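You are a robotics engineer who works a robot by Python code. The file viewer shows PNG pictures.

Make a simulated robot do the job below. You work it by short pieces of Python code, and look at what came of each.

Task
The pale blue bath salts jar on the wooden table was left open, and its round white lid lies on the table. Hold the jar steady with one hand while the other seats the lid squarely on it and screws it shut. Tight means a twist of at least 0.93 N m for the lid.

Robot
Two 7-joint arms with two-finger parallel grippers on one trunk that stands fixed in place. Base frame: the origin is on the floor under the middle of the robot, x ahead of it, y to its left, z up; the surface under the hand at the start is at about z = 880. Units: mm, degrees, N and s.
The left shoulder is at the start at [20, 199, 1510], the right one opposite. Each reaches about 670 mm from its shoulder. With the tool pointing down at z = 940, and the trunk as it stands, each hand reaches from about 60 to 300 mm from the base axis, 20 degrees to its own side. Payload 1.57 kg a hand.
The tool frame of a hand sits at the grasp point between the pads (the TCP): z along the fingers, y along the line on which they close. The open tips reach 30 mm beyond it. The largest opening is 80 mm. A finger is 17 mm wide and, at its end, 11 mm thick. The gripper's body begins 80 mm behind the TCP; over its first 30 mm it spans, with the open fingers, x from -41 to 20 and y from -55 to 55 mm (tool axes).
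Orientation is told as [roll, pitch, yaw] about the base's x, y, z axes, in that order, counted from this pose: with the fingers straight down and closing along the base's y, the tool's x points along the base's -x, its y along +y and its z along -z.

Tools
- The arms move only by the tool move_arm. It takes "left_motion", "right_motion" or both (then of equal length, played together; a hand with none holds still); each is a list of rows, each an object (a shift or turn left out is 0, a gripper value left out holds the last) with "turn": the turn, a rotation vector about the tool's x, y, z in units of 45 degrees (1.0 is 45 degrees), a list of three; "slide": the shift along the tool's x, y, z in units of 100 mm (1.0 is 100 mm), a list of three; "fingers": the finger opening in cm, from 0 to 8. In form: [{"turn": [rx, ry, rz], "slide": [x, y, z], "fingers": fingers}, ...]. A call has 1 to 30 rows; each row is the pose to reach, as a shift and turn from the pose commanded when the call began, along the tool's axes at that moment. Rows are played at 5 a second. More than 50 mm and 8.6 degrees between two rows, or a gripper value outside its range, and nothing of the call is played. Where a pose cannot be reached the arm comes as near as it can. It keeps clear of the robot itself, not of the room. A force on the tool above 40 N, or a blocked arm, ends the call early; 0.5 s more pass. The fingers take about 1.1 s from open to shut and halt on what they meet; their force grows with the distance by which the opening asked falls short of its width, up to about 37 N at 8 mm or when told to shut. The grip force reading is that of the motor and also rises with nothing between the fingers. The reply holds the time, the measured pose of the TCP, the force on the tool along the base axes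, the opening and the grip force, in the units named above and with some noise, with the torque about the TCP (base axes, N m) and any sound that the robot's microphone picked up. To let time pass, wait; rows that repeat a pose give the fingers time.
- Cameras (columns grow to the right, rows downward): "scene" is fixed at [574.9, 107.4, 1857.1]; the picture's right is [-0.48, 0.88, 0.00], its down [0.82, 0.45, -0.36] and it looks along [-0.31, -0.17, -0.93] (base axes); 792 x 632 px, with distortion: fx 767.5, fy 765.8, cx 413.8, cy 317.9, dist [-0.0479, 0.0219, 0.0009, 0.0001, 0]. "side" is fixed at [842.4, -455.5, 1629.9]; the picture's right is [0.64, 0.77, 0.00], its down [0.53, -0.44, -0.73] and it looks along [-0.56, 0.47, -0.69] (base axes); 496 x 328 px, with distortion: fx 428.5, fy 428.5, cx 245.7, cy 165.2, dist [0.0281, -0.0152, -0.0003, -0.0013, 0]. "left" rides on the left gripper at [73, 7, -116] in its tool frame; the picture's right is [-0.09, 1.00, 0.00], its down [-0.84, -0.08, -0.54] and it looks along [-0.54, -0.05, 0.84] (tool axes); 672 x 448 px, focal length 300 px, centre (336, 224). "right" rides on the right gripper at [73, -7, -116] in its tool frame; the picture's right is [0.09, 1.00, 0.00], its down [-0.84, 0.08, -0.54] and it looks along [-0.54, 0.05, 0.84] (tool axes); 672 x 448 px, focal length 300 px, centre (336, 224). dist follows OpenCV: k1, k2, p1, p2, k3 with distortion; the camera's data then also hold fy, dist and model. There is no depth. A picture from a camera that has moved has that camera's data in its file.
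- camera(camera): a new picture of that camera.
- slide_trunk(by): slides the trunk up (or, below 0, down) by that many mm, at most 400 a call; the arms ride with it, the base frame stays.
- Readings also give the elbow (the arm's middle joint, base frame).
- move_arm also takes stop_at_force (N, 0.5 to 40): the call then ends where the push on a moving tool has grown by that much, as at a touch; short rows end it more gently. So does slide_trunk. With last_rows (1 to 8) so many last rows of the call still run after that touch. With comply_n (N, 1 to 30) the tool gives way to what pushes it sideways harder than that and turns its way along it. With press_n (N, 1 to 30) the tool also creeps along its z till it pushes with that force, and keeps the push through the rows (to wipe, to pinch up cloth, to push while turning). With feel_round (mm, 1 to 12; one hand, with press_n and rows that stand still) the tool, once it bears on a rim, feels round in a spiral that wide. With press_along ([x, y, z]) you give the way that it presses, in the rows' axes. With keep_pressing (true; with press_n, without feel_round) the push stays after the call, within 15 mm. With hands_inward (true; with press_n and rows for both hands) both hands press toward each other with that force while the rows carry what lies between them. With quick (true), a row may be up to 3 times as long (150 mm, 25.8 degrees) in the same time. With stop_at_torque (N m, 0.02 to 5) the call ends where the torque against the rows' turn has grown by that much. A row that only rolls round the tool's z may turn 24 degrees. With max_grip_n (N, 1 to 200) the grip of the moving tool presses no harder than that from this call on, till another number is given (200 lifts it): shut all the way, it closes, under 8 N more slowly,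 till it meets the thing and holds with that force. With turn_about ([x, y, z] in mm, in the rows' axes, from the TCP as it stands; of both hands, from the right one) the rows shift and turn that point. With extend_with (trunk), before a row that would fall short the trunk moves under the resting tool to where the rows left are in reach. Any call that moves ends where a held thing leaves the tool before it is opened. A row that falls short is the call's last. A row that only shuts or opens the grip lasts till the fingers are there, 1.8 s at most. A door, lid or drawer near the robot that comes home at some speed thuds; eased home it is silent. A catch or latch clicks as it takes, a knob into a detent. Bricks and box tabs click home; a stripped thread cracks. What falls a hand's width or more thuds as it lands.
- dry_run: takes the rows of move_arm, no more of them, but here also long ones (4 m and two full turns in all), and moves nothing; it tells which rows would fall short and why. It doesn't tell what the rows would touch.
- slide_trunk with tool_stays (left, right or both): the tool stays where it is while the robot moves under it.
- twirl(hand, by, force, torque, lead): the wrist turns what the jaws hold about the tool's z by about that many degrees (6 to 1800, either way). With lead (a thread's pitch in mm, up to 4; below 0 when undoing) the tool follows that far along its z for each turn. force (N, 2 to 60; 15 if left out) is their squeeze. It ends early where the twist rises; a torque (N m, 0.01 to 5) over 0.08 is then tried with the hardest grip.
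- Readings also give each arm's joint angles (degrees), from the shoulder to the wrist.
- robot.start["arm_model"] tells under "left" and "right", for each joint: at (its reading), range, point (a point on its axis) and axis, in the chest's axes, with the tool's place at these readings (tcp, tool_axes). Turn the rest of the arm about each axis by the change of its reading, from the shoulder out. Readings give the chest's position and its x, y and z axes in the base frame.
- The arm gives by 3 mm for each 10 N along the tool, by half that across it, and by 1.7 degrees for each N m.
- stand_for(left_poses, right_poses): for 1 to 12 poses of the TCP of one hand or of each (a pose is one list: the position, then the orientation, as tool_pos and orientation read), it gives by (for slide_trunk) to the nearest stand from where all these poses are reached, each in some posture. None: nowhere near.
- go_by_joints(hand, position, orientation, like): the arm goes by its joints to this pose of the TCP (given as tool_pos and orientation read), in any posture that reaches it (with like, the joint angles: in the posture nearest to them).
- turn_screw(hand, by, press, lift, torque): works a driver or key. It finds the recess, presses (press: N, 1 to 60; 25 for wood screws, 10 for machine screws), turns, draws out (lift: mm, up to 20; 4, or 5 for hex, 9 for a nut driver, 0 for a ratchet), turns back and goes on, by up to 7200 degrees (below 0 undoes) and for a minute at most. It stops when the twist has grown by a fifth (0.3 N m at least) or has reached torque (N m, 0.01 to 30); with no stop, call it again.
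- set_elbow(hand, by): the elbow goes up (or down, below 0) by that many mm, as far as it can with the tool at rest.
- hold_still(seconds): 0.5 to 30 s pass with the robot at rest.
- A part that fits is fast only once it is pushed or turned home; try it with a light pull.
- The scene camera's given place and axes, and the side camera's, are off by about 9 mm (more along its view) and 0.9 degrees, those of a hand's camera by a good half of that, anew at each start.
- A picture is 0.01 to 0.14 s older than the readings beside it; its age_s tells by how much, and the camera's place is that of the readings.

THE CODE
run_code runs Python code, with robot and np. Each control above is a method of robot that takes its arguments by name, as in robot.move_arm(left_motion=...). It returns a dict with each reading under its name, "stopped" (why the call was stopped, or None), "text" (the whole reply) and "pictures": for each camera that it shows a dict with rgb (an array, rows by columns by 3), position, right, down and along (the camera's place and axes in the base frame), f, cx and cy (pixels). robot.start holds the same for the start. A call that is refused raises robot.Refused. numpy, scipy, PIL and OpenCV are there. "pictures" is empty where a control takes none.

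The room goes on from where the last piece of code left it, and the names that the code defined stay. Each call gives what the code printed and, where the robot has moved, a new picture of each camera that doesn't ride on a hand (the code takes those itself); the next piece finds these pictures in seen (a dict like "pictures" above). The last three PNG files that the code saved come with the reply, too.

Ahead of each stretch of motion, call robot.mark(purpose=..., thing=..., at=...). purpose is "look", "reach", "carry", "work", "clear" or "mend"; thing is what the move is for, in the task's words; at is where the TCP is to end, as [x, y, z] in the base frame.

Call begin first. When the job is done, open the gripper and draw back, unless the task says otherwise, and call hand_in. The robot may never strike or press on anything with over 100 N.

Request:
begin()

```text
The code runs in /workdir/runs/start0.
t: 0.0
left_tool_pos: [396.9, 295.2, 1218.6]
left_orientation: [0.0, 0.0, -0.1]
left_ft_force: [0.2, -0.1, -0.4]
left_ft_torque: [0.0, 0.02, -0.01]
left_width: 80.0
left_gripper_force: 0.1
left_joint angles: [60.4, 46.7, -60.1, 74.8, 68.9, -91.6, 22.5]
left_elbow: [183.7, 358.4, 1432.0]
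right_tool_pos: [234.6, -258.8, 1189.7]
right_orientation: [-0.1, 0.1, 0.1]
right_ft_force: [-0.2, 0.9, -0.1]
right_ft_torque: [0.0, -0.02, 0.02]
right_width: 80.2
right_gripper_force: 0.2
right_joint angles: [1.7, 46.6, -11.8, 128.3, 49.4, -109.4, 36.4]
right_elbow: [51.0, -368.7, 1343.2]
trunk travel left (down, up): [-885.0, 355.0]
chest position: [-1.0, -0.7, 1510.4]
chest axes: [[1.0, 0.0, 0.0], [0.0, 1.0, 0.0], [0.0, 0.0, 1.0]]
at 0 s; pictures: scene, side
```

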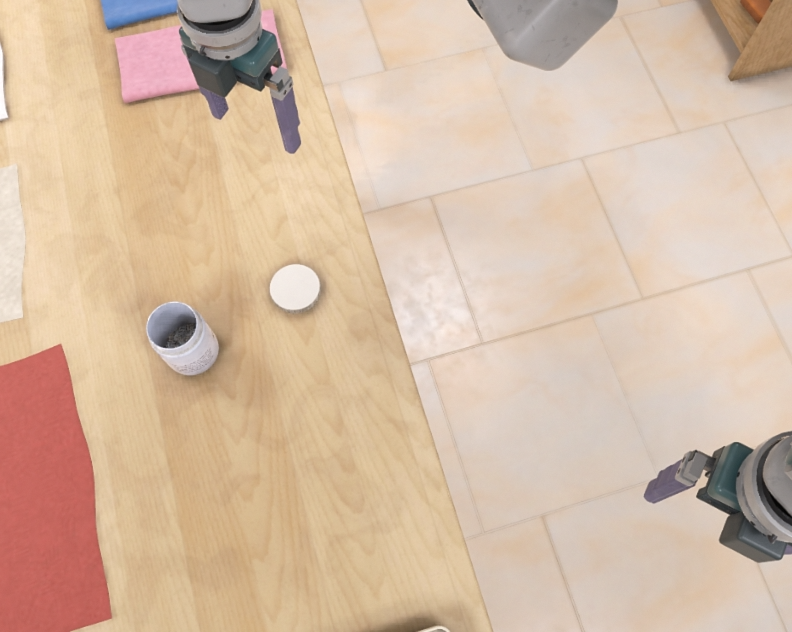

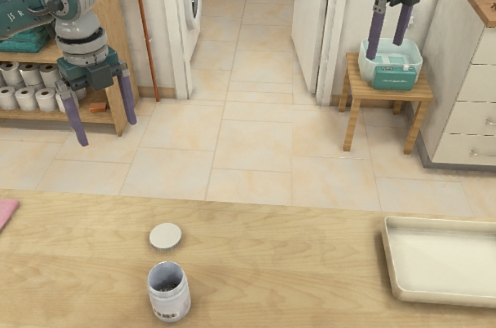

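```python
import numpy as np, cv2, json
from PIL import Image
print({k:(v if k not in('pictures',) else list(v.keys())) for k,v in robot.start.items()})
P={}
for c in ['scene','side','left','right']:
    r=robot.camera(camera=c)
    P[c]=r['pictures'][c]
    print(c,{k:v for k,v in P[c].items() if k!='rgb'})
Image.fromarray(P['right']['rgb']).save('r.png')
Image.fromarray(P['left']['rgb']).save('l.png')
a=Image.fromarray(P['scene']['rgb']).crop((120,240,350,400)).resize((1150,800),Image.BICUBIC);a.save('s.png')
```

```text
{'stopped': None, 'text': 't: 0.0\nleft_tool_pos: [396.9, 295.2, 1218.6]\nleft_orientation: [0.0, 0.0, -0.1]\nleft_ft_force: [0.2, -0.1, -0.4]\nleft_ft_torque: [0.0, 0.02, -0.01]\nleft_width: 80.0\nleft_gripper_force: 0.1\nleft_joint angles: [60.4, 46.7, -60.1, 74.8, 68.9, -91.6, 22.5]\nleft_elbow: [183.7, 358.4, 1432.0]\nright_tool_pos: [234.6, -258.8, 1189.7]\nright_orientation: [-0.1, 0.1, 0.1]\nright_ft_force: [-0.2, 0.9, -0.1]\nright_ft_torque: [0.0, -0.02, 0.02]\nright_width: 80.2\nright_gripper_force: 0.2\nright_joint angles: [1.7, 46.6, -11.8, 128.3, 49.4, -109.4, 36.4]\nright_elbow: [51.0, -368.7, 1343.2]\ntrunk travel left (down, up): [-885.0, 355.0]\nchest position: [-1.0, -0.7, 1510.4]\nchest axes: [[1.0, 0.0, 0.0], [0.0, 1.0, 0.0], [0.0, 0.0, 1.0]]', 't': 0.0, 'left_tool_pos': [396.9, 295.2, 1218.6], 'left_orientation': [0.0, 0.0, -0.1], 'left_ft_force': [0.2, -0.1, -0.4], 'left_ft_torque': [0.0, 0.02, -0.01], 'left_width': 80.0, 'left_gripper_force': 0.1, 'left_joint angles': [60.4, 46.7, -60.1, 74.8, 68.9, -91.6, 22.5], 'left_elbow': [183.7, 358.4, 1432.0], 'right_tool_pos': [234.6, -258.8, 1189.7], 'right_orientation': [-0.1, 0.1, 0.1], 'right_ft_force': [-0.2, 0.9, -0.1], 'right_ft_torque': [0.0, -0.02, 0.02], 'right_width': 80.2, 'right_gripper_force':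 0.2, 'right_joint angles': [1.7, 46.6, -11.8, 128.3, 49.4, -109.4, 36.4], 'right_elbow': [51.0, -368.7, 1343.2], 'trunk travel left (down, up)': [-885.0, 355.0], 'chest position': [-1.0, -0.7, 1510.4], 'chest axes': [[1.0, 0.0, 0.0], [0.0, 1.0, 0.0], [0.0, 0.0, 1.0]], 'pictures': ['scene', 'right', 'left', 'side'], 'arm_model': {'left': {'at': [60.4, 46.65, -60.09, 74.76, 68.94, -91.65, 22.53], 'range': [[-66.0, 170.0], [-23.0, 147.0], [-147.0, 147.0], [2.0, 144.0], [-164.0, 164.0], [-115.0, 115.0], [-172.0, 172.0]], 'point': [[20.0, 137.8, 0.0], [20.0, 198.9, 0.0], [62.8, 251.1, -24.3], [183.6, 357.3, -77.9], [258.4, 352.7, -85.3], [397.1, 295.2, -81.0], [397.1, 295.2, -136.0]], 'axis': [[0.0, -1.0, 0.0], [0.4939, 0.0, 0.8695], [-0.5969, -0.7272, 0.3391], [-0.1129, -0.3422, -0.9328], [-0.9233, 0.383, -0.0287], [-0.3831, -0.9237, 0.0], [0.0001, 0.0, 1.0]], 'slides': [False, False, False, False, False, False, False], 'tcp': [397.1, 295.2, -291.0], 'tool_axes': [[-1.0, 0.0, 0.0001], [0.0, 1.0, 0.0], [-0.0001, 0.0, -1.0]]}, 'right': {'at': [1.66, 46.58, -11.76, 128.31, 49.41, -109.42, 36.37], 'range': [[-66.0, 170.0], [-23.0, 147.0], [-147.0, 147.0], [2.0, 144.0], [-164.0, 164.0], [-115.0, 115.0], [-172.0, 172.0]], 'point': [[20.0, -137.8, 0.0], [20.0, -198.9, 0.0], [21.4, -251.1, -49.3], [50.5, -369.0, -167.5], [120.5, -342.1, -160.1], [234.4, -258.0, -110.2], [234.4, -258.0, -165.2]], 'axis': [[0.0, -1.0, 0.0], [-0.9996, 0.0, -0.0289], [0.0199, -0.7263, -0.6871], [0.1832, -0.6729, 0.7167], [0.7589, 0.5602, 0.332], [0.5937, -0.8047, 0.0005], [-0.0001, -0.0007, -1.0]], 'slides': [False, False, False, False, False, False, False], 'tcp': [234.4, -258.1, -320.2], 'tool_axes': [[-1.0, -0.001, 0.0001], [-0.001, 1.0, -0.0007], [-0.0001, -0.0007, -1.0]]}}}
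scene {'position': array([ 574.9,  107.4, 1857.1]), 'right': array([-0.4812,  0.8766,  0.    ]), 'down': array([ 0.8195,  0.4499, -0.3551]), 'along': array([-0.3112, -0.1709, -0.9348]), 'f': 767.5, 'cx': 413.8, 'cy': 317.9, 'fy': 765.8, 'dist': array([-0.0479,  0.0219,  0.0009,  0.0001,  0.    ]), 'model': 'radial', 'age_s': 0.089}
side {'position': array([ 842.4, -455.5, 1629.9]), 'right': array([0.643 , 0.7659, 0.    ]), 'down': array([ 0.5252, -0.4409, -0.7279]), 'along': array([-0.5575,  0.468 , -0.6857]), 'f': 428.5, 'cx': 245.7, 'cy': 165.2, 'fy': 428.5, 'dist': array([ 0.0281, -0.0152, -0.0003, -0.0013,  0.    ]), 'model': 'radial', 'age_s': 0.084}
left {'position': array([ 323.1,  302.7, 1335.3]), 'right': array([9.230e-02, 9.958e-01, 4.000e-04]), 'down': array([ 0.8369, -0.0778,  0.5417]), 'along': array([ 0.5395, -0.0497, -0.8405]), 'f': 300.3, 'cx': 336.0, 'cy': 224.0, 'age_s': 0.078}
right {'position': array([ 161.9, -265. , 1305.5]), 'right': array([-0.0952,  0.9955, -0.0013]), 'down': array([0.8375, 0.0808, 0.5405]), 'along': array([ 0.5382,  0.0503, -0.8413]), 'f': 300.3, 'cx': 336.0, 'cy': 224.0, 'age_s': 0.078}
at 0 s; pictures: r.png, l.png, s.png
```

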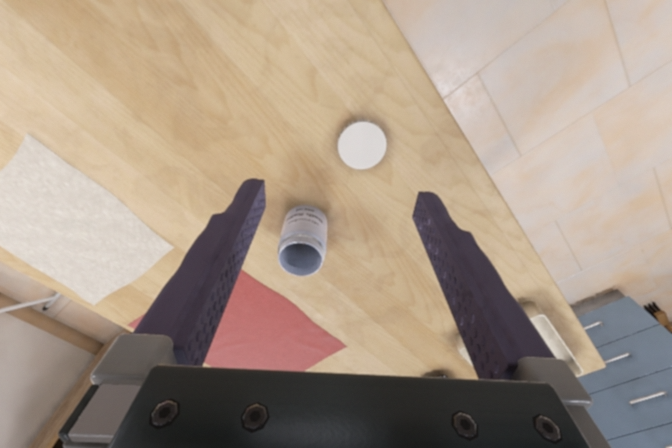

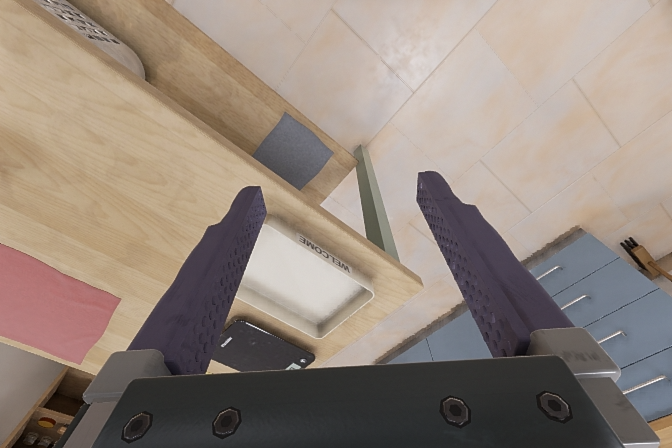

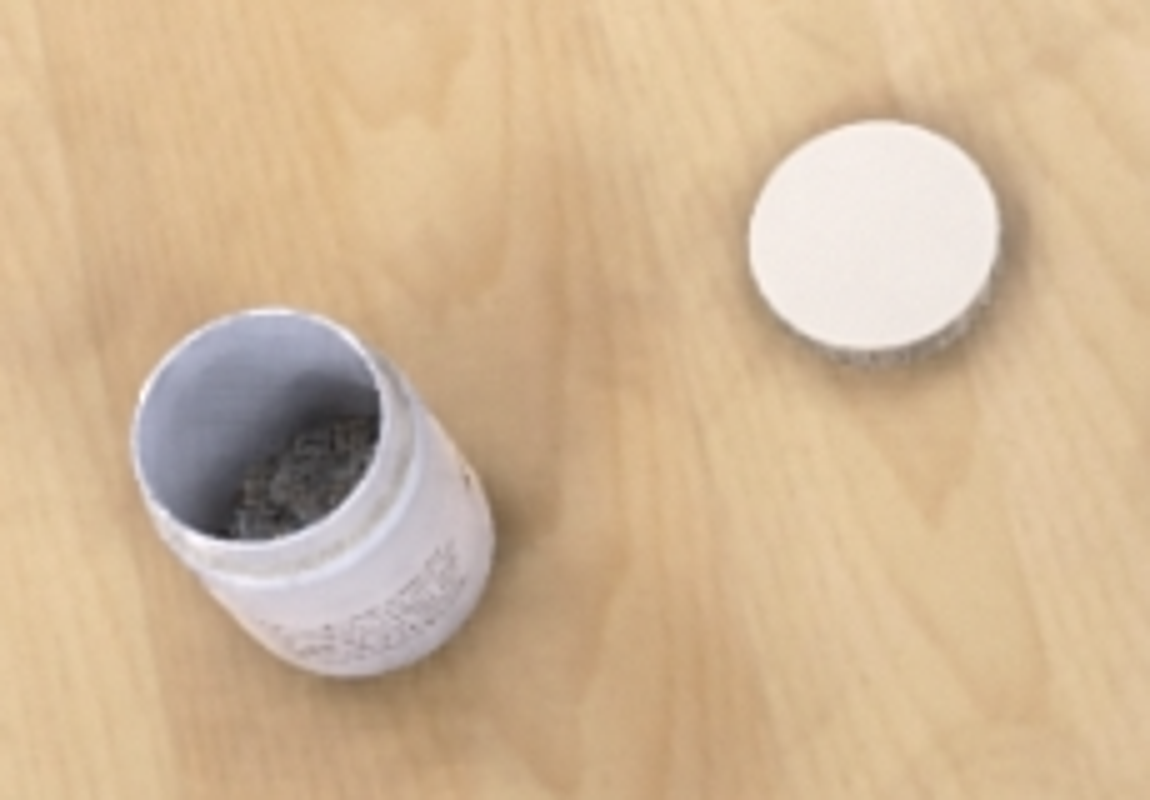

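```python
def K(p): return np.array([[p['f'],0,p['cx']],[0,p.get('fy',p['f']),p['cy']],[0,0,1.]])
def D(p): return np.array(p.get('dist',np.zeros(5)),float)
def Rm(p): return np.array([p['right'],p['down'],p['along']],float)
def ray(p,uv):
    x=cv2.undistortPoints(np.array([[uv]],float),K(p),D(p))[0,0]
    d=Rm(p).T@np.array([x[0],x[1],1]); return np.array(p['position'],float),d/np.linalg.norm(d)
def proj(p,X):
    X=np.atleast_2d(np.array(X,float)); c=(X-p['position'])@Rm(p).T
    return cv2.projectPoints(c,np.zeros(3),np.zeros(3),K(p),D(p))[0][:,0]
def onz(p,uv,z):
    o,d=ray(p,uv); return o+d*(z-o[2])/d[2]
def tri(obs):
    A=np.zeros((3,3));b=np.zeros(3)
    for p,uv in obs:
        o,d=ray(p,uv);M=np.eye(3)-np.outer(d,d);A+=M;b+=M@o
    X=np.linalg.solve(A,b)
    return X,[np.round(proj(p,X)[0]-uv,1) for p,uv in obs]
def crop(p,box,s,name):
    im=Image.fromarray(p['rgb']).crop(box); im=im.resize((im.width*s,im.height*s),Image.BICUBIC); im.save(name); return im
print(tri([(P['scene'],(294.5,286.5)),(P['side'],(165.5,235.5)),(P['right'],(362,145))]))
print(tri([(P['scene'],(171,324.7)),(P['side'],(166,276)),(P['right'],(300,259))]))
crop(P['side'],(125,210,215,328),8,'a.png'); crop(P['right'],(260,105,410,290),5,'b.png')
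```

```text
(array([ 294.71136284, -224.19666533,  894.11899533]), [array([4.9, 4.4]), array([-1.7, -2.1]), array([-5.6,  1.8])])
(array([ 435.79861122, -297.98384943,  981.1660826 ]), [array([6.2, 5.3]), array([-1.6, -1.7]), array([-6. ,  1.9])])
at 0 s; pictures: a.png, b.png
```

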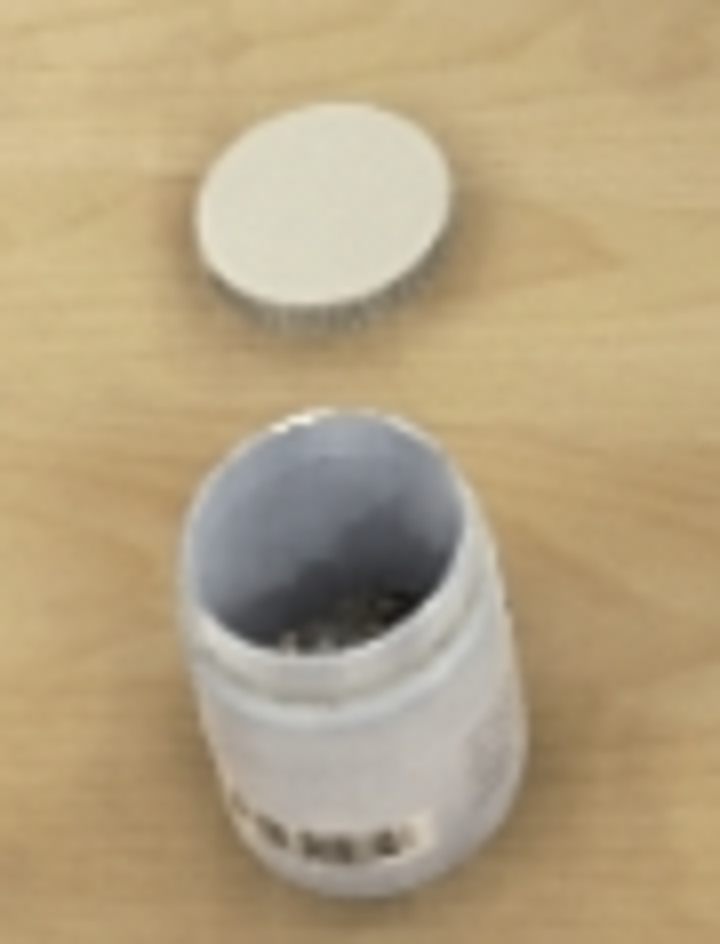

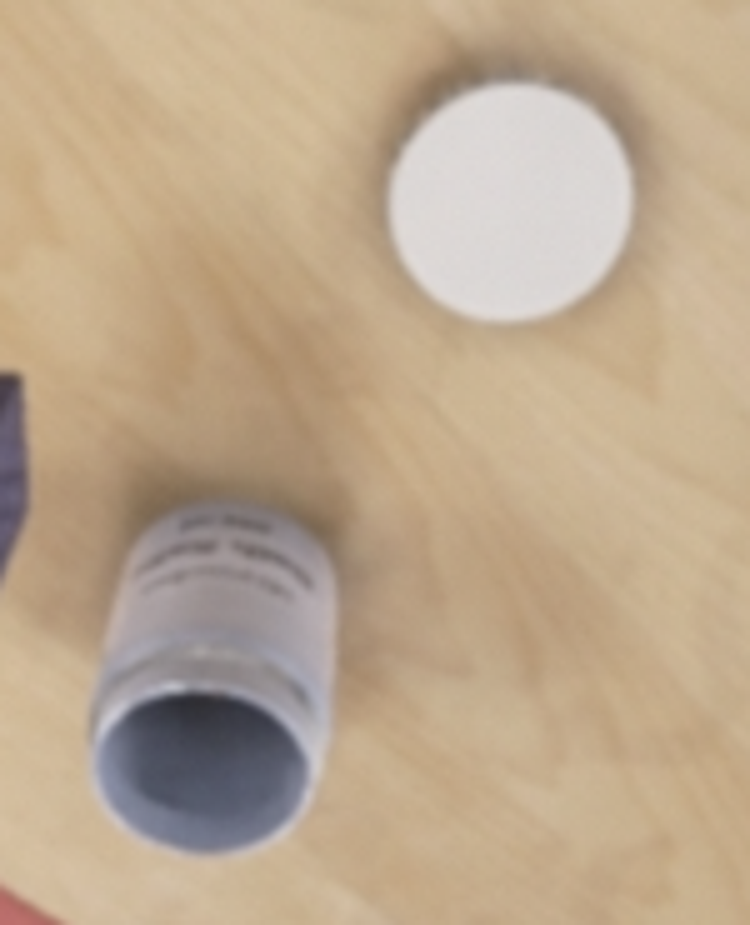

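```python
from scipy.spatial.transform import Rotation as Ro
for uv in [(297,0),(365,215),(411,363),(487,630)]: print('edge scene',onz(P['scene'],uv,880).round())
for uv in [(0,188),(250,204),(495,220)]: print('edge side',onz(P['side'],uv,880).round())
for uv in [(384,218),(393,292),(495,305)]: print('tray side',onz(P['side'],uv,905).round())
for uv in [(273,10),(286,70),(122,101)]: print('pink',onz(P['scene'],uv,890).round())
for uv in [(62,345),(111,618)]: print('red',onz(P['scene'],uv,882).round())
for z in [300,600,900,1200,1500]: print('grey',onz(P['scene'],(548,68),z).round())
R0=np.array([[-1,0,0],[0,1,0],[0,0,-1.]])
def ori2R(o): return Ro.from_euler('xyz',o,degrees=True).as_matrix()@R0
def R2ori(R): return Ro.from_matrix(R@R0.T).as_euler('xyz',degrees=True)
def sideR(az,pitch):
    a,p=np.radians([az,pitch]); z=np.array([np.cos(a)*np.cos(p),np.sin(a)*np.cos(p),-np.sin(p)])
    x=np.array([np.cos(a)*np.sin(p),np.sin(a)*np.sin(p),np.cos(p)]); y=np.cross(z,x); return np.array([x,y,z]).T
J=np.array([436,-298.]);L=np.array([295,-224.])
for pitch in [5,10,15,20,25]:
  for back in [0,10,20]:
    R=sideR(-50,pitch); pos=np.r_[J,930]-back*R[:,2]
    lp=[list(pos)+list(R2ori(R))]
    a=robot.stand_for(left_poses=lp)
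    b=robot.stand_for(left_poses=lp,right_poses=[[*J,1000,0,0,0],[*J,1025,0,0,0]])
    print(pitch,back,a['text'],'|',b['text'])
```

```text
edge scene [-147. -507.  880.]
edge scene [ 144. -209.  880.]
edge scene [308. -44. 880.]
edge scene [556. 196. 880.]
edge side [ -84. -445.  880.]
edge side [340. -21. 880.]
edge side [728. 368. 880.]
tray side [575. 162. 905.]
tray side [696.  28. 905.]
tray side [830. 149. 905.]
pink [-104. -524.  890.]
pink [ -13. -441.  890.]
pink [ 156. -632.  890.]
red [ 514. -470.  882.]
red [ 762. -203.  882.]
grey [-691. -206.  300.]
grey [-447. -145.  600.]
grey [-203.  -85.  900.]
grey [  41.  -25. 1200.]
grey [ 285.   36. 1500.]
5 0 by: None | by: None
5 10 by: -500.0 | by: None
5 20 by: -500.0 | by: None
10 0 by: None | by: None
10 10 by: -500.0 | by: None
10 20 by: -500.0 | by: None
15 0 by: None | by: None
15 10 by: None | by: None
15 20 by: -500.0 | by: None
20 0 by: None | by: None
20 10 by: None | by: None
20 20 by: -500.0 | by: None
25 0 by: None | by: None
25 10 by: None | by: None
25 20 by: None | by: None
at 0 s; pictures: scene, side
```

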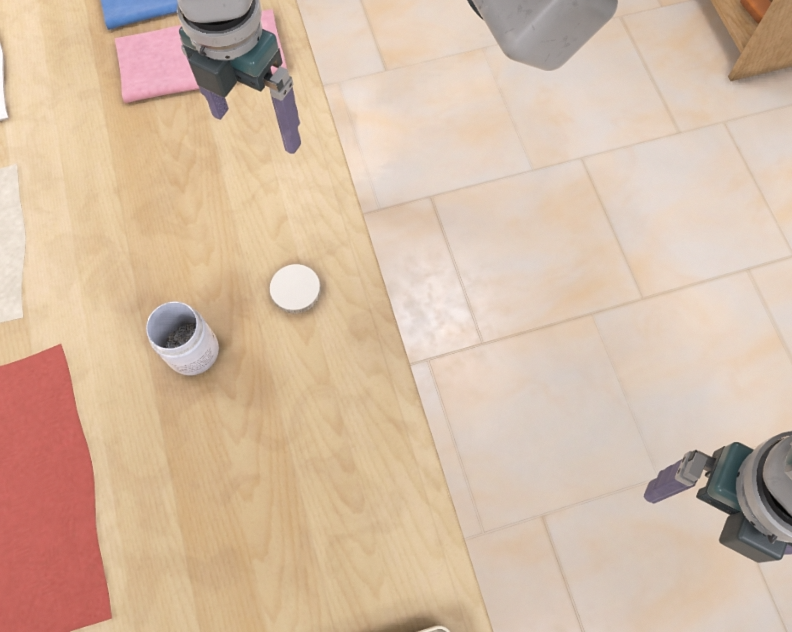

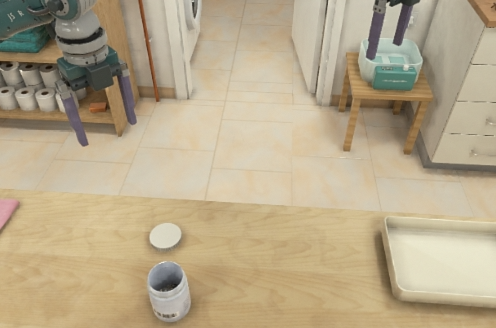

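```python
from scipy.optimize import least_squares
AM=robot.start['arm_model']
def rodr(a,t):
    a=np.array(a,float);a/=np.linalg.norm(a);Kx=np.array([[0,-a[2],a[1]],[a[2],0,-a[0]],[-a[1],a[0],0]])
    return np.eye(3)+np.sin(t)*Kx+(1-np.cos(t))*Kx@Kx
def fk(h,q,cz):
    m=AM[h];R=np.eye(3);t=np.zeros(3);pts=[]
    for i in range(7):
        p=np.array(m['point'][i]);Ri=rodr(m['axis'][i],np.radians(q[i]-m['at'][i]))
        pts.append(R@p+t)
        t=R@(p-Ri@p)+t;R=R@Ri
    c=np.array([0,0,cz])
    return R@np.array(m['tcp'])+t+c,R@np.array(m['tool_axes']).T,np.array(pts)+c
def ik(h,pos,R,cz,q0,marg=2,w=0.01):
    lo,hi=np.array(AM[h]['range']).T;lo=lo+marg;hi=hi-marg
    q0=np.clip(q0,lo+.01,hi-.01)
    def f(q):
        p,Rq,_=fk(h,q,cz); return np.r_[p-pos,np.degrees(Ro.from_matrix(Rq@R.T).as_rotvec())*3,w*(q-q0)]
    s=least_squares(f,q0,bounds=(lo,hi),max_nfev=60); return s.x,np.linalg.norm(s.fun[:3]),np.linalg.norm(s.fun[3:6])/3
np.set_printoptions(suppress=True,precision=1,linewidth=160)
for e in [2,10,20,30,40,60]:
    q=np.array(AM['left']['at']);q[3]=e;_,_,pts=fk('left',q,0);print(e,np.linalg.norm(pts[5]-pts[1]))
qL0=np.array(AM['left']['at']);qR0=np.array(AM['right']['at'])
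for cz in [1010,1060,1110,1160,1210,1260,1310]:
    q,e1,e2=ik('right',np.r_[J,1010],ori2R([0,0,0]),cz,qR0)
    print(cz,'R',q,round(e1,1),round(e2,1),fk('right',q,cz)[2][3])
    for pitch in [10,20]:
        q,e1,e2=ik('left',np.r_[J,935],sideR(-50,pitch),cz,np.array([80,-10,-70,40,0,0,0.]))
        print('    L',pitch,q,round(e1,1),round(e2,1),fk('left',q,cz)[2][3])
```

```text
2 460.9103176032583
10 462.8838269399475
20 462.18433191966994
30 457.97288337784505
40 450.2816882648535
60 424.721598741901
1010 R [ 119.    18.  -106.4   13.1  102.8 -113.    -6.1] 6.0 2.2 [ 229.3 -249.1 1117.6]
    L 10 [  82.   -21.   -90.    56.7    9.7  -26.9 -104.6] 14.2 2.0 [231.9  88.7 980.1]
    L 20 [  87.9  -21.   -90.    56.3   34.9  -29.8 -122. ] 19.4 3.3 [ 233.8   88.7 1002.2]
1060 R [ 108.9   27.9  -82.2   32.2   84.8 -113.     4.4] 0.0 0.0 [ 230.4 -287.8 1135.8]
    L 10 [  72.7  -21.   -90.    54.1   -2.8  -24.  -100.6] 17.8 2.2 [224.3  88.7 996.5]
    L 20 [  78.5  -21.   -90.    54.9   24.   -27.6 -119.9] 21.6 3.2 [ 229.7   88.7 1017.4]
1110 R [  95.3   34.4  -65.7   48.1   74.3 -113.    11.5] 0.0 0.0 [ 229.1 -314.2 1140.2]
    L 10 [ 64.6 -21.  -90.   50.1 -16.6 -20.2 -94. ] 24.9 2.4 [ 213.2   88.7 1018.1]
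    L 20 [  69.7  -21.   -90.    51.8   13.5  -23.8 -117.5] 26.8 3.3 [ 220.7   88.7 1035.8]
1160 R [  81.2   34.9  -50.5   55.3   62.7 -113.    12.2] 0.0 0.0 [ 227.8 -319.3 1144.7]
    L 10 [ 57.7 -21.  -90.   45.4 -32.3 -16.7 -83.8] 35.9 2.9 [ 200.8   88.7 1045.6]
    L 20 [  62.   -21.   -90.    47.6    2.5  -19.4 -113.4] 35.9 3.2 [ 208.9   88.7 1059.4]
1210 R [  67.9   30.9  -33.8   58.1   47.3 -113.     8.3] 0.0 0.0 [ 225.2 -309.4 1150. ]
    L 10 [ 52.  -21.  -90.   40.7 -49.2 -14.3 -71.1] 50.8 4.0 [ 188.7   88.7 1078.3]
    L 20 [  55.4  -21.   -90.    43.   -10.   -15.2 -106.3] 49.2 3.0 [ 196.2   88.7 1088.6]
1260 R [  59.8   28.   -27.3   56.9   39.6 -108.     5.1] 0.0 0.0 [ 219.1 -300.4 1170.8]
    L 10 [ 47.3 -21.  -90.   36.4 -64.7 -13.1 -58.7] 69.1 5.8 [ 177.4   88.7 1115. ]
    L 20 [ 50.1 -21.  -90.   38.5 -24.3 -12.  -96.1] 66.6 3.1 [ 184.    88.7 1122.6]
1310 R [ 55.4  26.3 -27.8  51.6  37.9 -99.4   3.1] 0.0 0.0 [ 214.2 -293.8 1204.2]
    L 10 [ 43.4 -21.  -90.   32.5 -77.  -12.5 -48.8] 90.5 8.1 [ 167.1   88.7 1154.6]
    L 20 [ 45.6 -21.  -90.   34.4 -39.5 -10.  -84. ] 87.6 4.0 [ 172.9   88.7 1160.3]
at 0 s; pictures: none, as the robot has not moved
```

```python
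def reachL(cz,pitch,az,z=935,marg=3,J=J):
    lo,hi=np.array(AM['left']['range']).T;lo=lo+marg;hi=hi-marg
    R=sideR(az,pitch)
    def f(q):
        p,Rq,_=fk('left',q,cz); return np.r_[p[:2]-J,(p[2]-z)*10,np.degrees(Ro.from_matrix(Rq@R.T).as_rotvec())*30]
    s=least_squares(f,np.array([70,-18,-90,50,0,-20,-100.]),bounds=(lo,hi),max_nfev=80)
    return s.x,s.fun[:2],fk('left',s.x,cz)[2]
for cz in [1010,1060,1110,1160,1210]:
    for pitch in [10,20]:
        for az in [-60,-70]:
            q,d,pts=reachL(cz,pitch,az);print(cz,pitch,az,q,d,round(np.linalg.norm(d)),pts[3],pts[5])
```

```text
1010 10 -60 [  82.9  -20.   -90.    51.6   27.3  -14.  -122.8] [-4.7 10.1] 11 [234.2  92.5 983.2] [ 327.9 -108.8  971.5]
1010 10 -70 [ 83.9 -20.  -90.8  42.9 -49.2   9.6 -46.4] [-7.6 11.6] 14 [234.6  92.5 986.6] [357.6 -92.1 971.5]
1010 20 -60 [  89.4  -20.   -90.    52.    59.5  -23.  -148. ] [-8.2 17.7] 19 [ 235.9   92.5 1007.7] [ 329.2 -109.4 1006.7]
1010 20 -70 [  95.3  -16.9  -99.5   56.5   90.   -13.8 -169. ] [-35.9  15.3] 39 [ 240.8  104.5 1026.3] [ 331.8  -97.4 1006.6]
1060 10 -60 [  73.8  -20.   -90.    49.4    9.1  -10.9 -112.9] [-7. 14.] 16 [227.3  92.5 999.9] [ 325.7 -104.9  971.5]
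1060 10 -70 [ 75.2 -20.  -90.   41.  -33.2   8.6 -71.1] [-10.9  15.7] 19 [ 228.7   92.5 1004.8] [354.3 -88.  971.5]
1060 20 -60 [  80.2  -20.   -90.    51.    48.5  -20.  -145.5] [-9.2 19.4] 21 [ 232.7   92.5 1023.2] [ 328.1 -107.7 1006.8]
1060 20 -70 [  90.4  -18.6 -107.1   53.8   90.    -6.5 -169. ] [-34.6  15.8] 38 [ 238.8   98.8 1053.8] [ 333.2  -97.  1006.7]
1110 10 -60 [ 65.3 -20.  -90.   45.5 -21.8  -7.4 -89.6] [-11.7  21.3] 24 [ 216.1   92.5 1019.7] [320.9 -97.6 971.5]
1110 10 -70 [  66.1  -20.   -91.6   46.4   -7.4    1.1 -103.9] [-45.9   5. ] 46 [ 217.2   92.7 1022. ] [318.4 -99.1 972.7]
1110 20 -60 [  71.3  -20.   -90.    48.3   39.   -16.  -144.3] [-12.4  24.1] 27 [ 224.5   92.5 1040.8] [ 324.9 -103.  1006.8]
1110 20 -70 [ 72.7 -20.  -90.   40.7 -72.   14.  -35.2] [-17.5  25.2] 31 [ 226.1   92.5 1045.7] [ 350.9  -87.4 1006.8]
1160 10 -60 [ 57.2 -20.  -90.   40.3 -80.7  -7.  -37.6] [-20.1  32.4] 38 [ 201.5   92.5 1043.1] [312.5 -86.5 971.7]
1160 10 -70 [  57.2  -18.6  -87.6   43.8  -16.3    4.5 -105.6] [-52.5  19.2] 56 [ 204.2   97.6 1042.8] [312.7 -85.9 979.6]
1160 20 -60 [  62.9  -20.   -90.    44.1   29.2  -10.6 -142.1] [-18.4  32.3] 37 [ 212.1   92.5 1061.6] [ 318.9  -94.8 1006.9]
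1160 20 -70 [ 64.7 -20.  -90.   37.2 -57.   11.8 -57.6] [-25.2  33.7] 42 [ 215.1   92.5 1067.6] [ 343.1  -78.9 1006.9]
1210 10 -60 [  49.5  -20.   -90.    34.1 -119.4  -12.4   -5. ] [-33.7  48. ] 59 [ 184.2   92.5 1069.9] [298.9 -71.  972. ]
1210 10 -70 [  51.6  -20.   -90.    28.    12.    20.4 -137.1] [-44.6  49.8] 67 [ 189.2   92.5 1076. ] [320.4 -54.1 972.2]
1210 20 -60 [  54.9  -20.   -90.    38.7    7.6   -4.3 -127.4] [-28.5  44.5] 53 [ 196.6   92.5 1085.9] [ 308.8  -82.6 1007. ]
1210 20 -70 [  59.6  -20.   -99.5   35.6   -7.     7.8 -104.8] [-45.9  39.6] 61 [ 204.2   92.9 1097. ] [ 321.9  -73.1 1007.4]
at 0 s; pictures: none, as the robot has not moved
```

```python
from scipy.spatial.transform import Slerp
def rows_from(p0,R0_,poses,fing=None):
    out=[]
    for i,(p,R) in enumerate(poses):
        r={'slide':list(R0_.T@(np.array(p)-p0)/100),'turn':list(np.degrees(Ro.from_matrix(R0_.T@R).as_rotvec())/45)}
        if fing is not None:
            f=fing[i] if hasattr(fing,'__len__') else fing
            if f is not None: r['fingers']=float(f)
        out.append(r)
    return out
S=robot.start
def pose(h,s=None):
    s=s or S; return np.array(s[h+'_tool_pos'],float),ori2R(s[h+'_orientation'])
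pl,Rl=pose('left');pr,Rr=pose('right')
for dz in [420,450]:
  for az in [-55,-62]:
    R=sideR(az,10);g=np.r_[J,932+dz]
    poses=[(g-b*R[:,2],R) for b in [110,60,30,20,15,10,5]]
    print(dz,az,robot.dry_run(left_motion=rows_from(pl,Rl,poses))['text'])
  poses=[(np.r_[J,1020+dz],ori2R([0,0,150]))]+[(np.r_[J,1005+dz],ori2R([0,0,y])) for y in [150,100,50,0,-50,-100,-150]]
  print(dz,'R',robot.dry_run(right_motion=rows_from(pr,Rr,poses))['text'])
```

```text
420 -55 left hand would fall short: row 1, 2, 3, 4, 5, 6, 7 (row 1: the arm would meet the robot's body; short by 17.0 mm and 5.0 degrees; the last pose is in reach with the trunk moved by -100.0 mm; with extend_with the robot looks for a place from which the rows are in reach)
420 -62 left hand would fall short: row 6, 7 (row 6: joint 2 at its end (1 is at the shoulder); short by 4.0 mm and 0.0 degrees; the last pose is in reach with the trunk moved by -50.0 mm; with extend_with the robot looks for a place from which the rows are in reach)
420 R right hand would fall short: row 1, 2, 3, 4, 5, 6, 7, 8 (row 1: the arm would meet the robot's body; short by 48.0 mm and 23.0 degrees; the last pose is in reach with the trunk moved by 100.0 mm; with extend_with the robot looks for a place from which the rows are in reach)
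450 -55 left hand would fall short: row 1, 2, 3, 4, 5, 6, 7 (row 1: the arm would meet the robot's body; short by 18.0 mm and 5.0 degrees; the last pose is in reach with the trunk moved by -50.0 mm; with extend_with the robot looks for a place from which the rows are in reach)
450 -62 left hand would fall short: row 7 (row 7: joint 2 at its end (1 is at the shoulder); short by 5.0 mm and 0.0 degrees; the last pose is in reach with the trunk moved by -50.0 mm; with extend_with the robot looks for a place from which the rows are in reach)
450 R right hand would fall short: row 1, 2, 3, 4, 5, 6, 7, 8 (row 1: the arm would meet the robot's body; short by 83.0 mm and 35.0 degrees; the last pose is in reach with the trunk moved by 100.0 mm; with extend_with the robot looks for a place from which the rows are in reach)
at 0 s; pictures: scene, side
```

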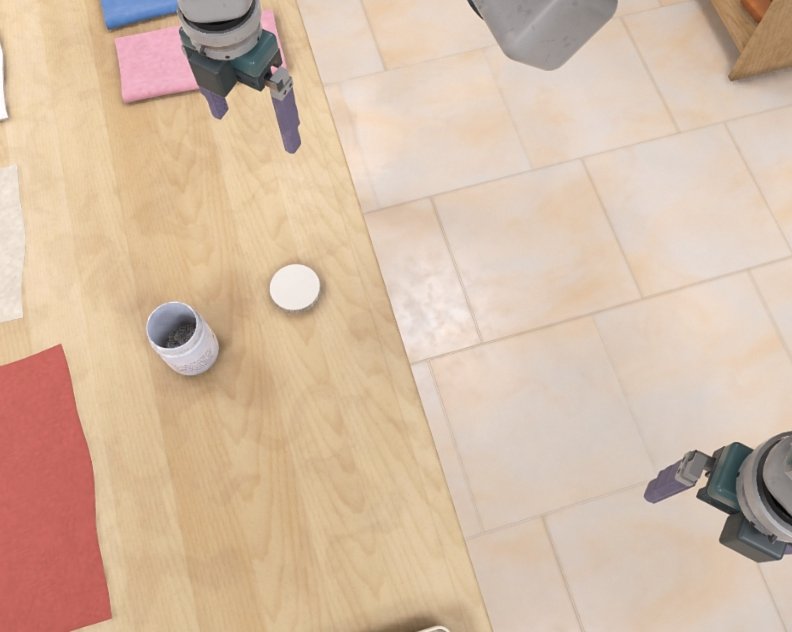

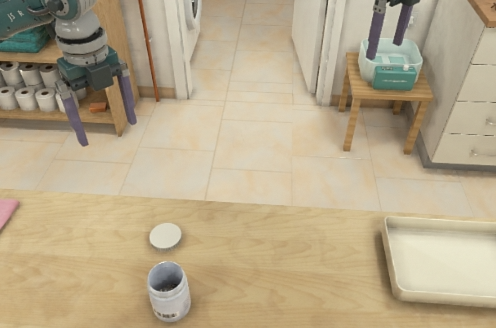

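```python
def dr(h,poses,s=None):
    p,R=pose(h,s)
    return robot.dry_run(**{h+'_motion':rows_from(p,R,poses)})
r=dr('right',[(np.r_[J,1005+300],ori2R([0,0,0]))]);print({k:v for k,v in r.items() if k!='pictures'})
for dz in [300,340,380,420,450]:
    for y in [-120,-60,0,60,120]:
        t=dr('right',[(np.r_[J,1005+200],ori2R([0,0,y])),(np.r_[J,1005+dz],ori2R([0,0,y]))])['text']
        print(dz,y,t[:135])
```

```text
{'stopped': None, 'text': 'every row is in reach', 'every row is in reach': ''}
300 -120 every row is in reach
300 -60 every row is in reach
300 0 every row is in reach
300 60 every row is in reach
300 120 every row is in reach
340 -120 every row is in reach
340 -60 every row is in reach
340 0 every row is in reach
340 60 every row is in reach
340 120 every row is in reach
380 -120 every row is in reach
380 -60 every row is in reach
380 0 every row is in reach
380 60 every row is in reach
380 120 every row is in reach
420 -120 right hand would fall short: row 2 (row 2: the arm would meet the robot's body; short by 29.0 mm and 0.0 degrees; the last pose is in r
420 -60 right hand would fall short: row 2 (row 2: the arm would meet the robot's body; short by 28.0 mm and 0.0 degrees; the last pose is in r
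420 0 right hand would fall short: row 2 (row 2: the arm would meet the robot's body; short by 26.0 mm and 0.0 degrees; the last pose is in r
420 60 right hand would fall short: row 2 (row 2: the arm would meet the robot's body; short by 28.0 mm and 0.0 degrees; the last pose is in r
420 120 right hand would fall short: row 2 (row 2: the arm would meet the robot's body; short by 33.0 mm and 0.0 degrees; the last pose is in r
450 -120 right hand would fall short: row 2 (row 2: the arm would meet the robot's body; short by 58.0 mm and 0.0 degrees; the last pose is in r
450 -60 right hand would fall short: row 2 (row 2: the arm would meet the robot's body; short by 57.0 mm and 0.0 degrees; the last pose is in r
450 0 right hand would fall short: row 2 (row 2: the arm would meet the robot's body; short by 57.0 mm and 0.0 degrees; the last pose is in r
450 60 right hand would fall short: row 2 (row 2: the arm would meet the robot's body; short by 57.0 mm and 0.0 degrees; the last pose is in r
450 120 right hand would fall short: row 2 (row 2: the arm would meet the robot's body; short by 62.0 mm and 0.0 degrees; the last pose is in r
at 0 s; pictures: scene, side
```

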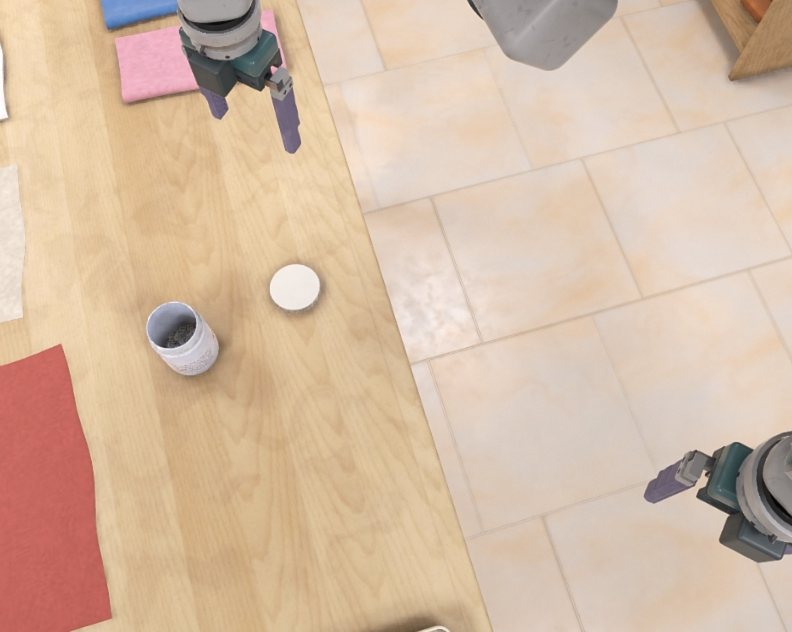

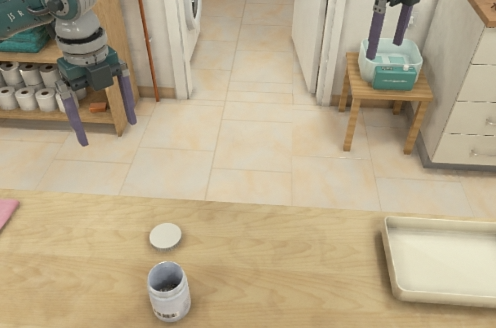

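```python
def snap(c,n=4):
    ps=[robot.camera(camera=c)['pictures'][c] for _ in range(n)]
    p=dict(ps[-1]);p['rgb']=np.mean([q['rgb'].astype(float) for q in ps],0).round().astype(np.uint8)
    for k in ['position','right','down','along']: p[k]=np.mean([q[k] for q in ps],0)
    return p
V=[]
def snapall(cs=('scene','side','left','right')):
    d={c:snap(c) for c in cs};d['S']=S;V.append(d);return d
snapall()
robot.mark(purpose='reach',thing='round white lid',at=[295,-224,912])
S=robot.slide_trunk(by=-170);print(S['text'])
d=snapall();Image.fromarray(d['right']['rgb']).resize((1344,896),Image.BICUBIC).save('r.png')
```

```text
t: 2.7
left_tool_pos: [398.0, 295.5, 1049.5]
left_orientation: [0.0, 0.0, -0.1]
left_ft_force: [-0.3, -0.3, 0.0]
left_ft_torque: [-0.02, 0.0, -0.02]
left_width: 80.0
left_gripper_force: 0.1
left_joint angles: [60.4, 46.7, -60.2, 74.7, 69.0, -91.6, 22.5]
left_elbow: [183.9, 356.4, 1261.9]
right_tool_pos: [233.9, -258.9, 1020.6]
right_orientation: [-0.1, 0.1, 0.0]
right_ft_force: [0.3, 0.6, 0.1]
right_ft_torque: [-0.02, 0.06, 0.02]
right_width: 80.2
right_gripper_force: 0.1
right_joint angles: [1.7, 46.7, -11.7, 128.4, 49.5, -109.5, 36.5]
right_elbow: [49.6, -369.0, 1171.4]
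trunk travel left (down, up): [-715.0, 525.0]
chest position: [0.7, -0.0, 1340.2]
chest axes: [[1.0, 0.0, 0.0], [0.0, 1.0, 0.0], [0.0, 0.0, 1.0]]
at 3 s; pictures: scene, side, r.png
```

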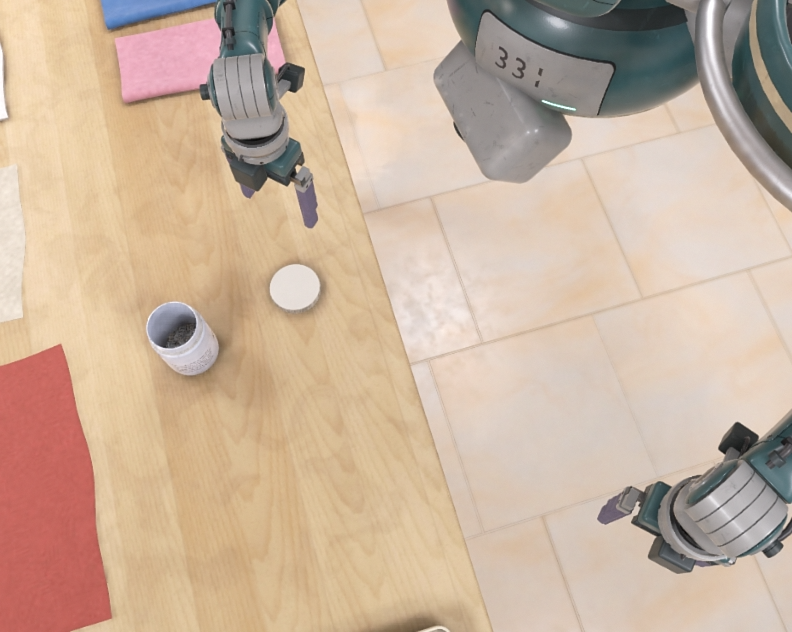

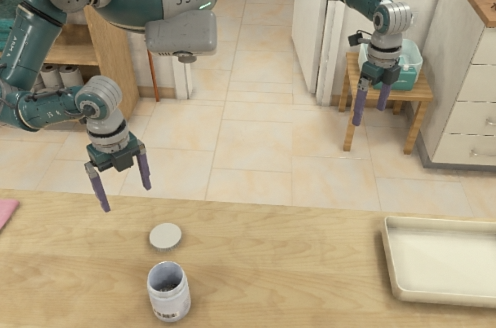

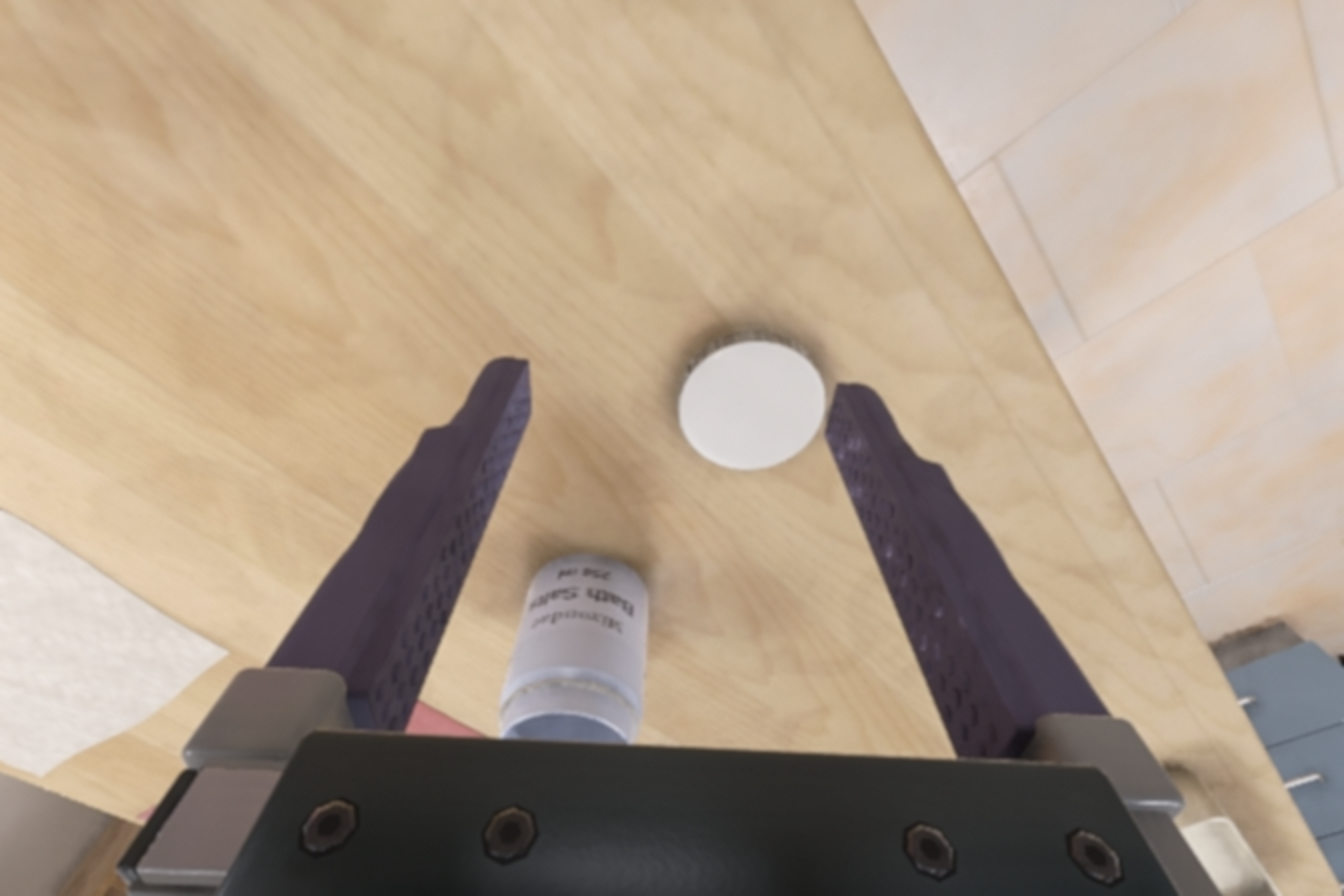

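```python
from PIL import ImageDraw
def over(p,box,s,curves=(),pts=()):
    im=Image.fromarray(p['rgb']).crop(box); im=im.resize((im.width*s,im.height*s),Image.BICUBIC);dd=ImageDraw.Draw(im)
    T=lambda u:((u[0]+.5-box[0])*s,(u[1]+.5-box[1])*s)
    for c in curves: dd.line([T(u) for u in c],fill=(0,255,0),width=1)
    for u in pts:
        x,y=T(u);dd.ellipse((x-2,y-2,x+2,y+2),fill=(255,0,0))
    return im
def tips(h,s,w=None):
    p,R=pose(h,s);w=w or s[h+'_width']
    return [p+np.array([[8.5,sg*w/2,30],[-8.5,sg*w/2,30],[-8.5,sg*(w/2+11),30],[8.5,sg*(w/2+11),30],[8.5,sg*w/2,30]])@R.T for sg in(-1,1)]
d=V[1]
over(d['right'],(220,155,460,255),6,[proj(d['right'],t) for t in tips('right',S)]).save('a.png')
over(d['left'],(220,155,460,255),6,[proj(d['left'],t) for t in tips('left',S)]).save('b.png')
ims=[over(d['scene'],(230,160,330,240),6,[proj(d['scene'],t) for t in tips('right',S)]),over(d['scene'],(580,470,680,550),6,[proj(d['scene'],t) for t in tips('left',S)]),
over(d['side'],(70,145,170,225),6,[proj(d['side'],t) for t in tips('right',S)]),over(d['side'],(320,60,420,140),6,[proj(d['side'],t) for t in tips('left',S)])]
W=Image.new('RGB',(1200,960))
for i,m in enumerate(ims): W.paste(m,(i%2*600,i//2*480))
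W.save('c.png')
print(tri([(d['scene'],(458,130)),(d['side'],(186,55))]))
print(tri([(V[0]['right'],(361.7,145)),(d['right'],(375.7,202))]))
```

```text
(array([ 176.2,  -60.6, 1215.1]), [array([ 1.2, 11.2]), array([-4.7, -3.3])])
(array([ 289.9, -217.5,  898.5]), [array([ 0.2, -0. ]), array([-0.3,  0.1])])
at 3 s; pictures: a.png, b.png, c.png
```

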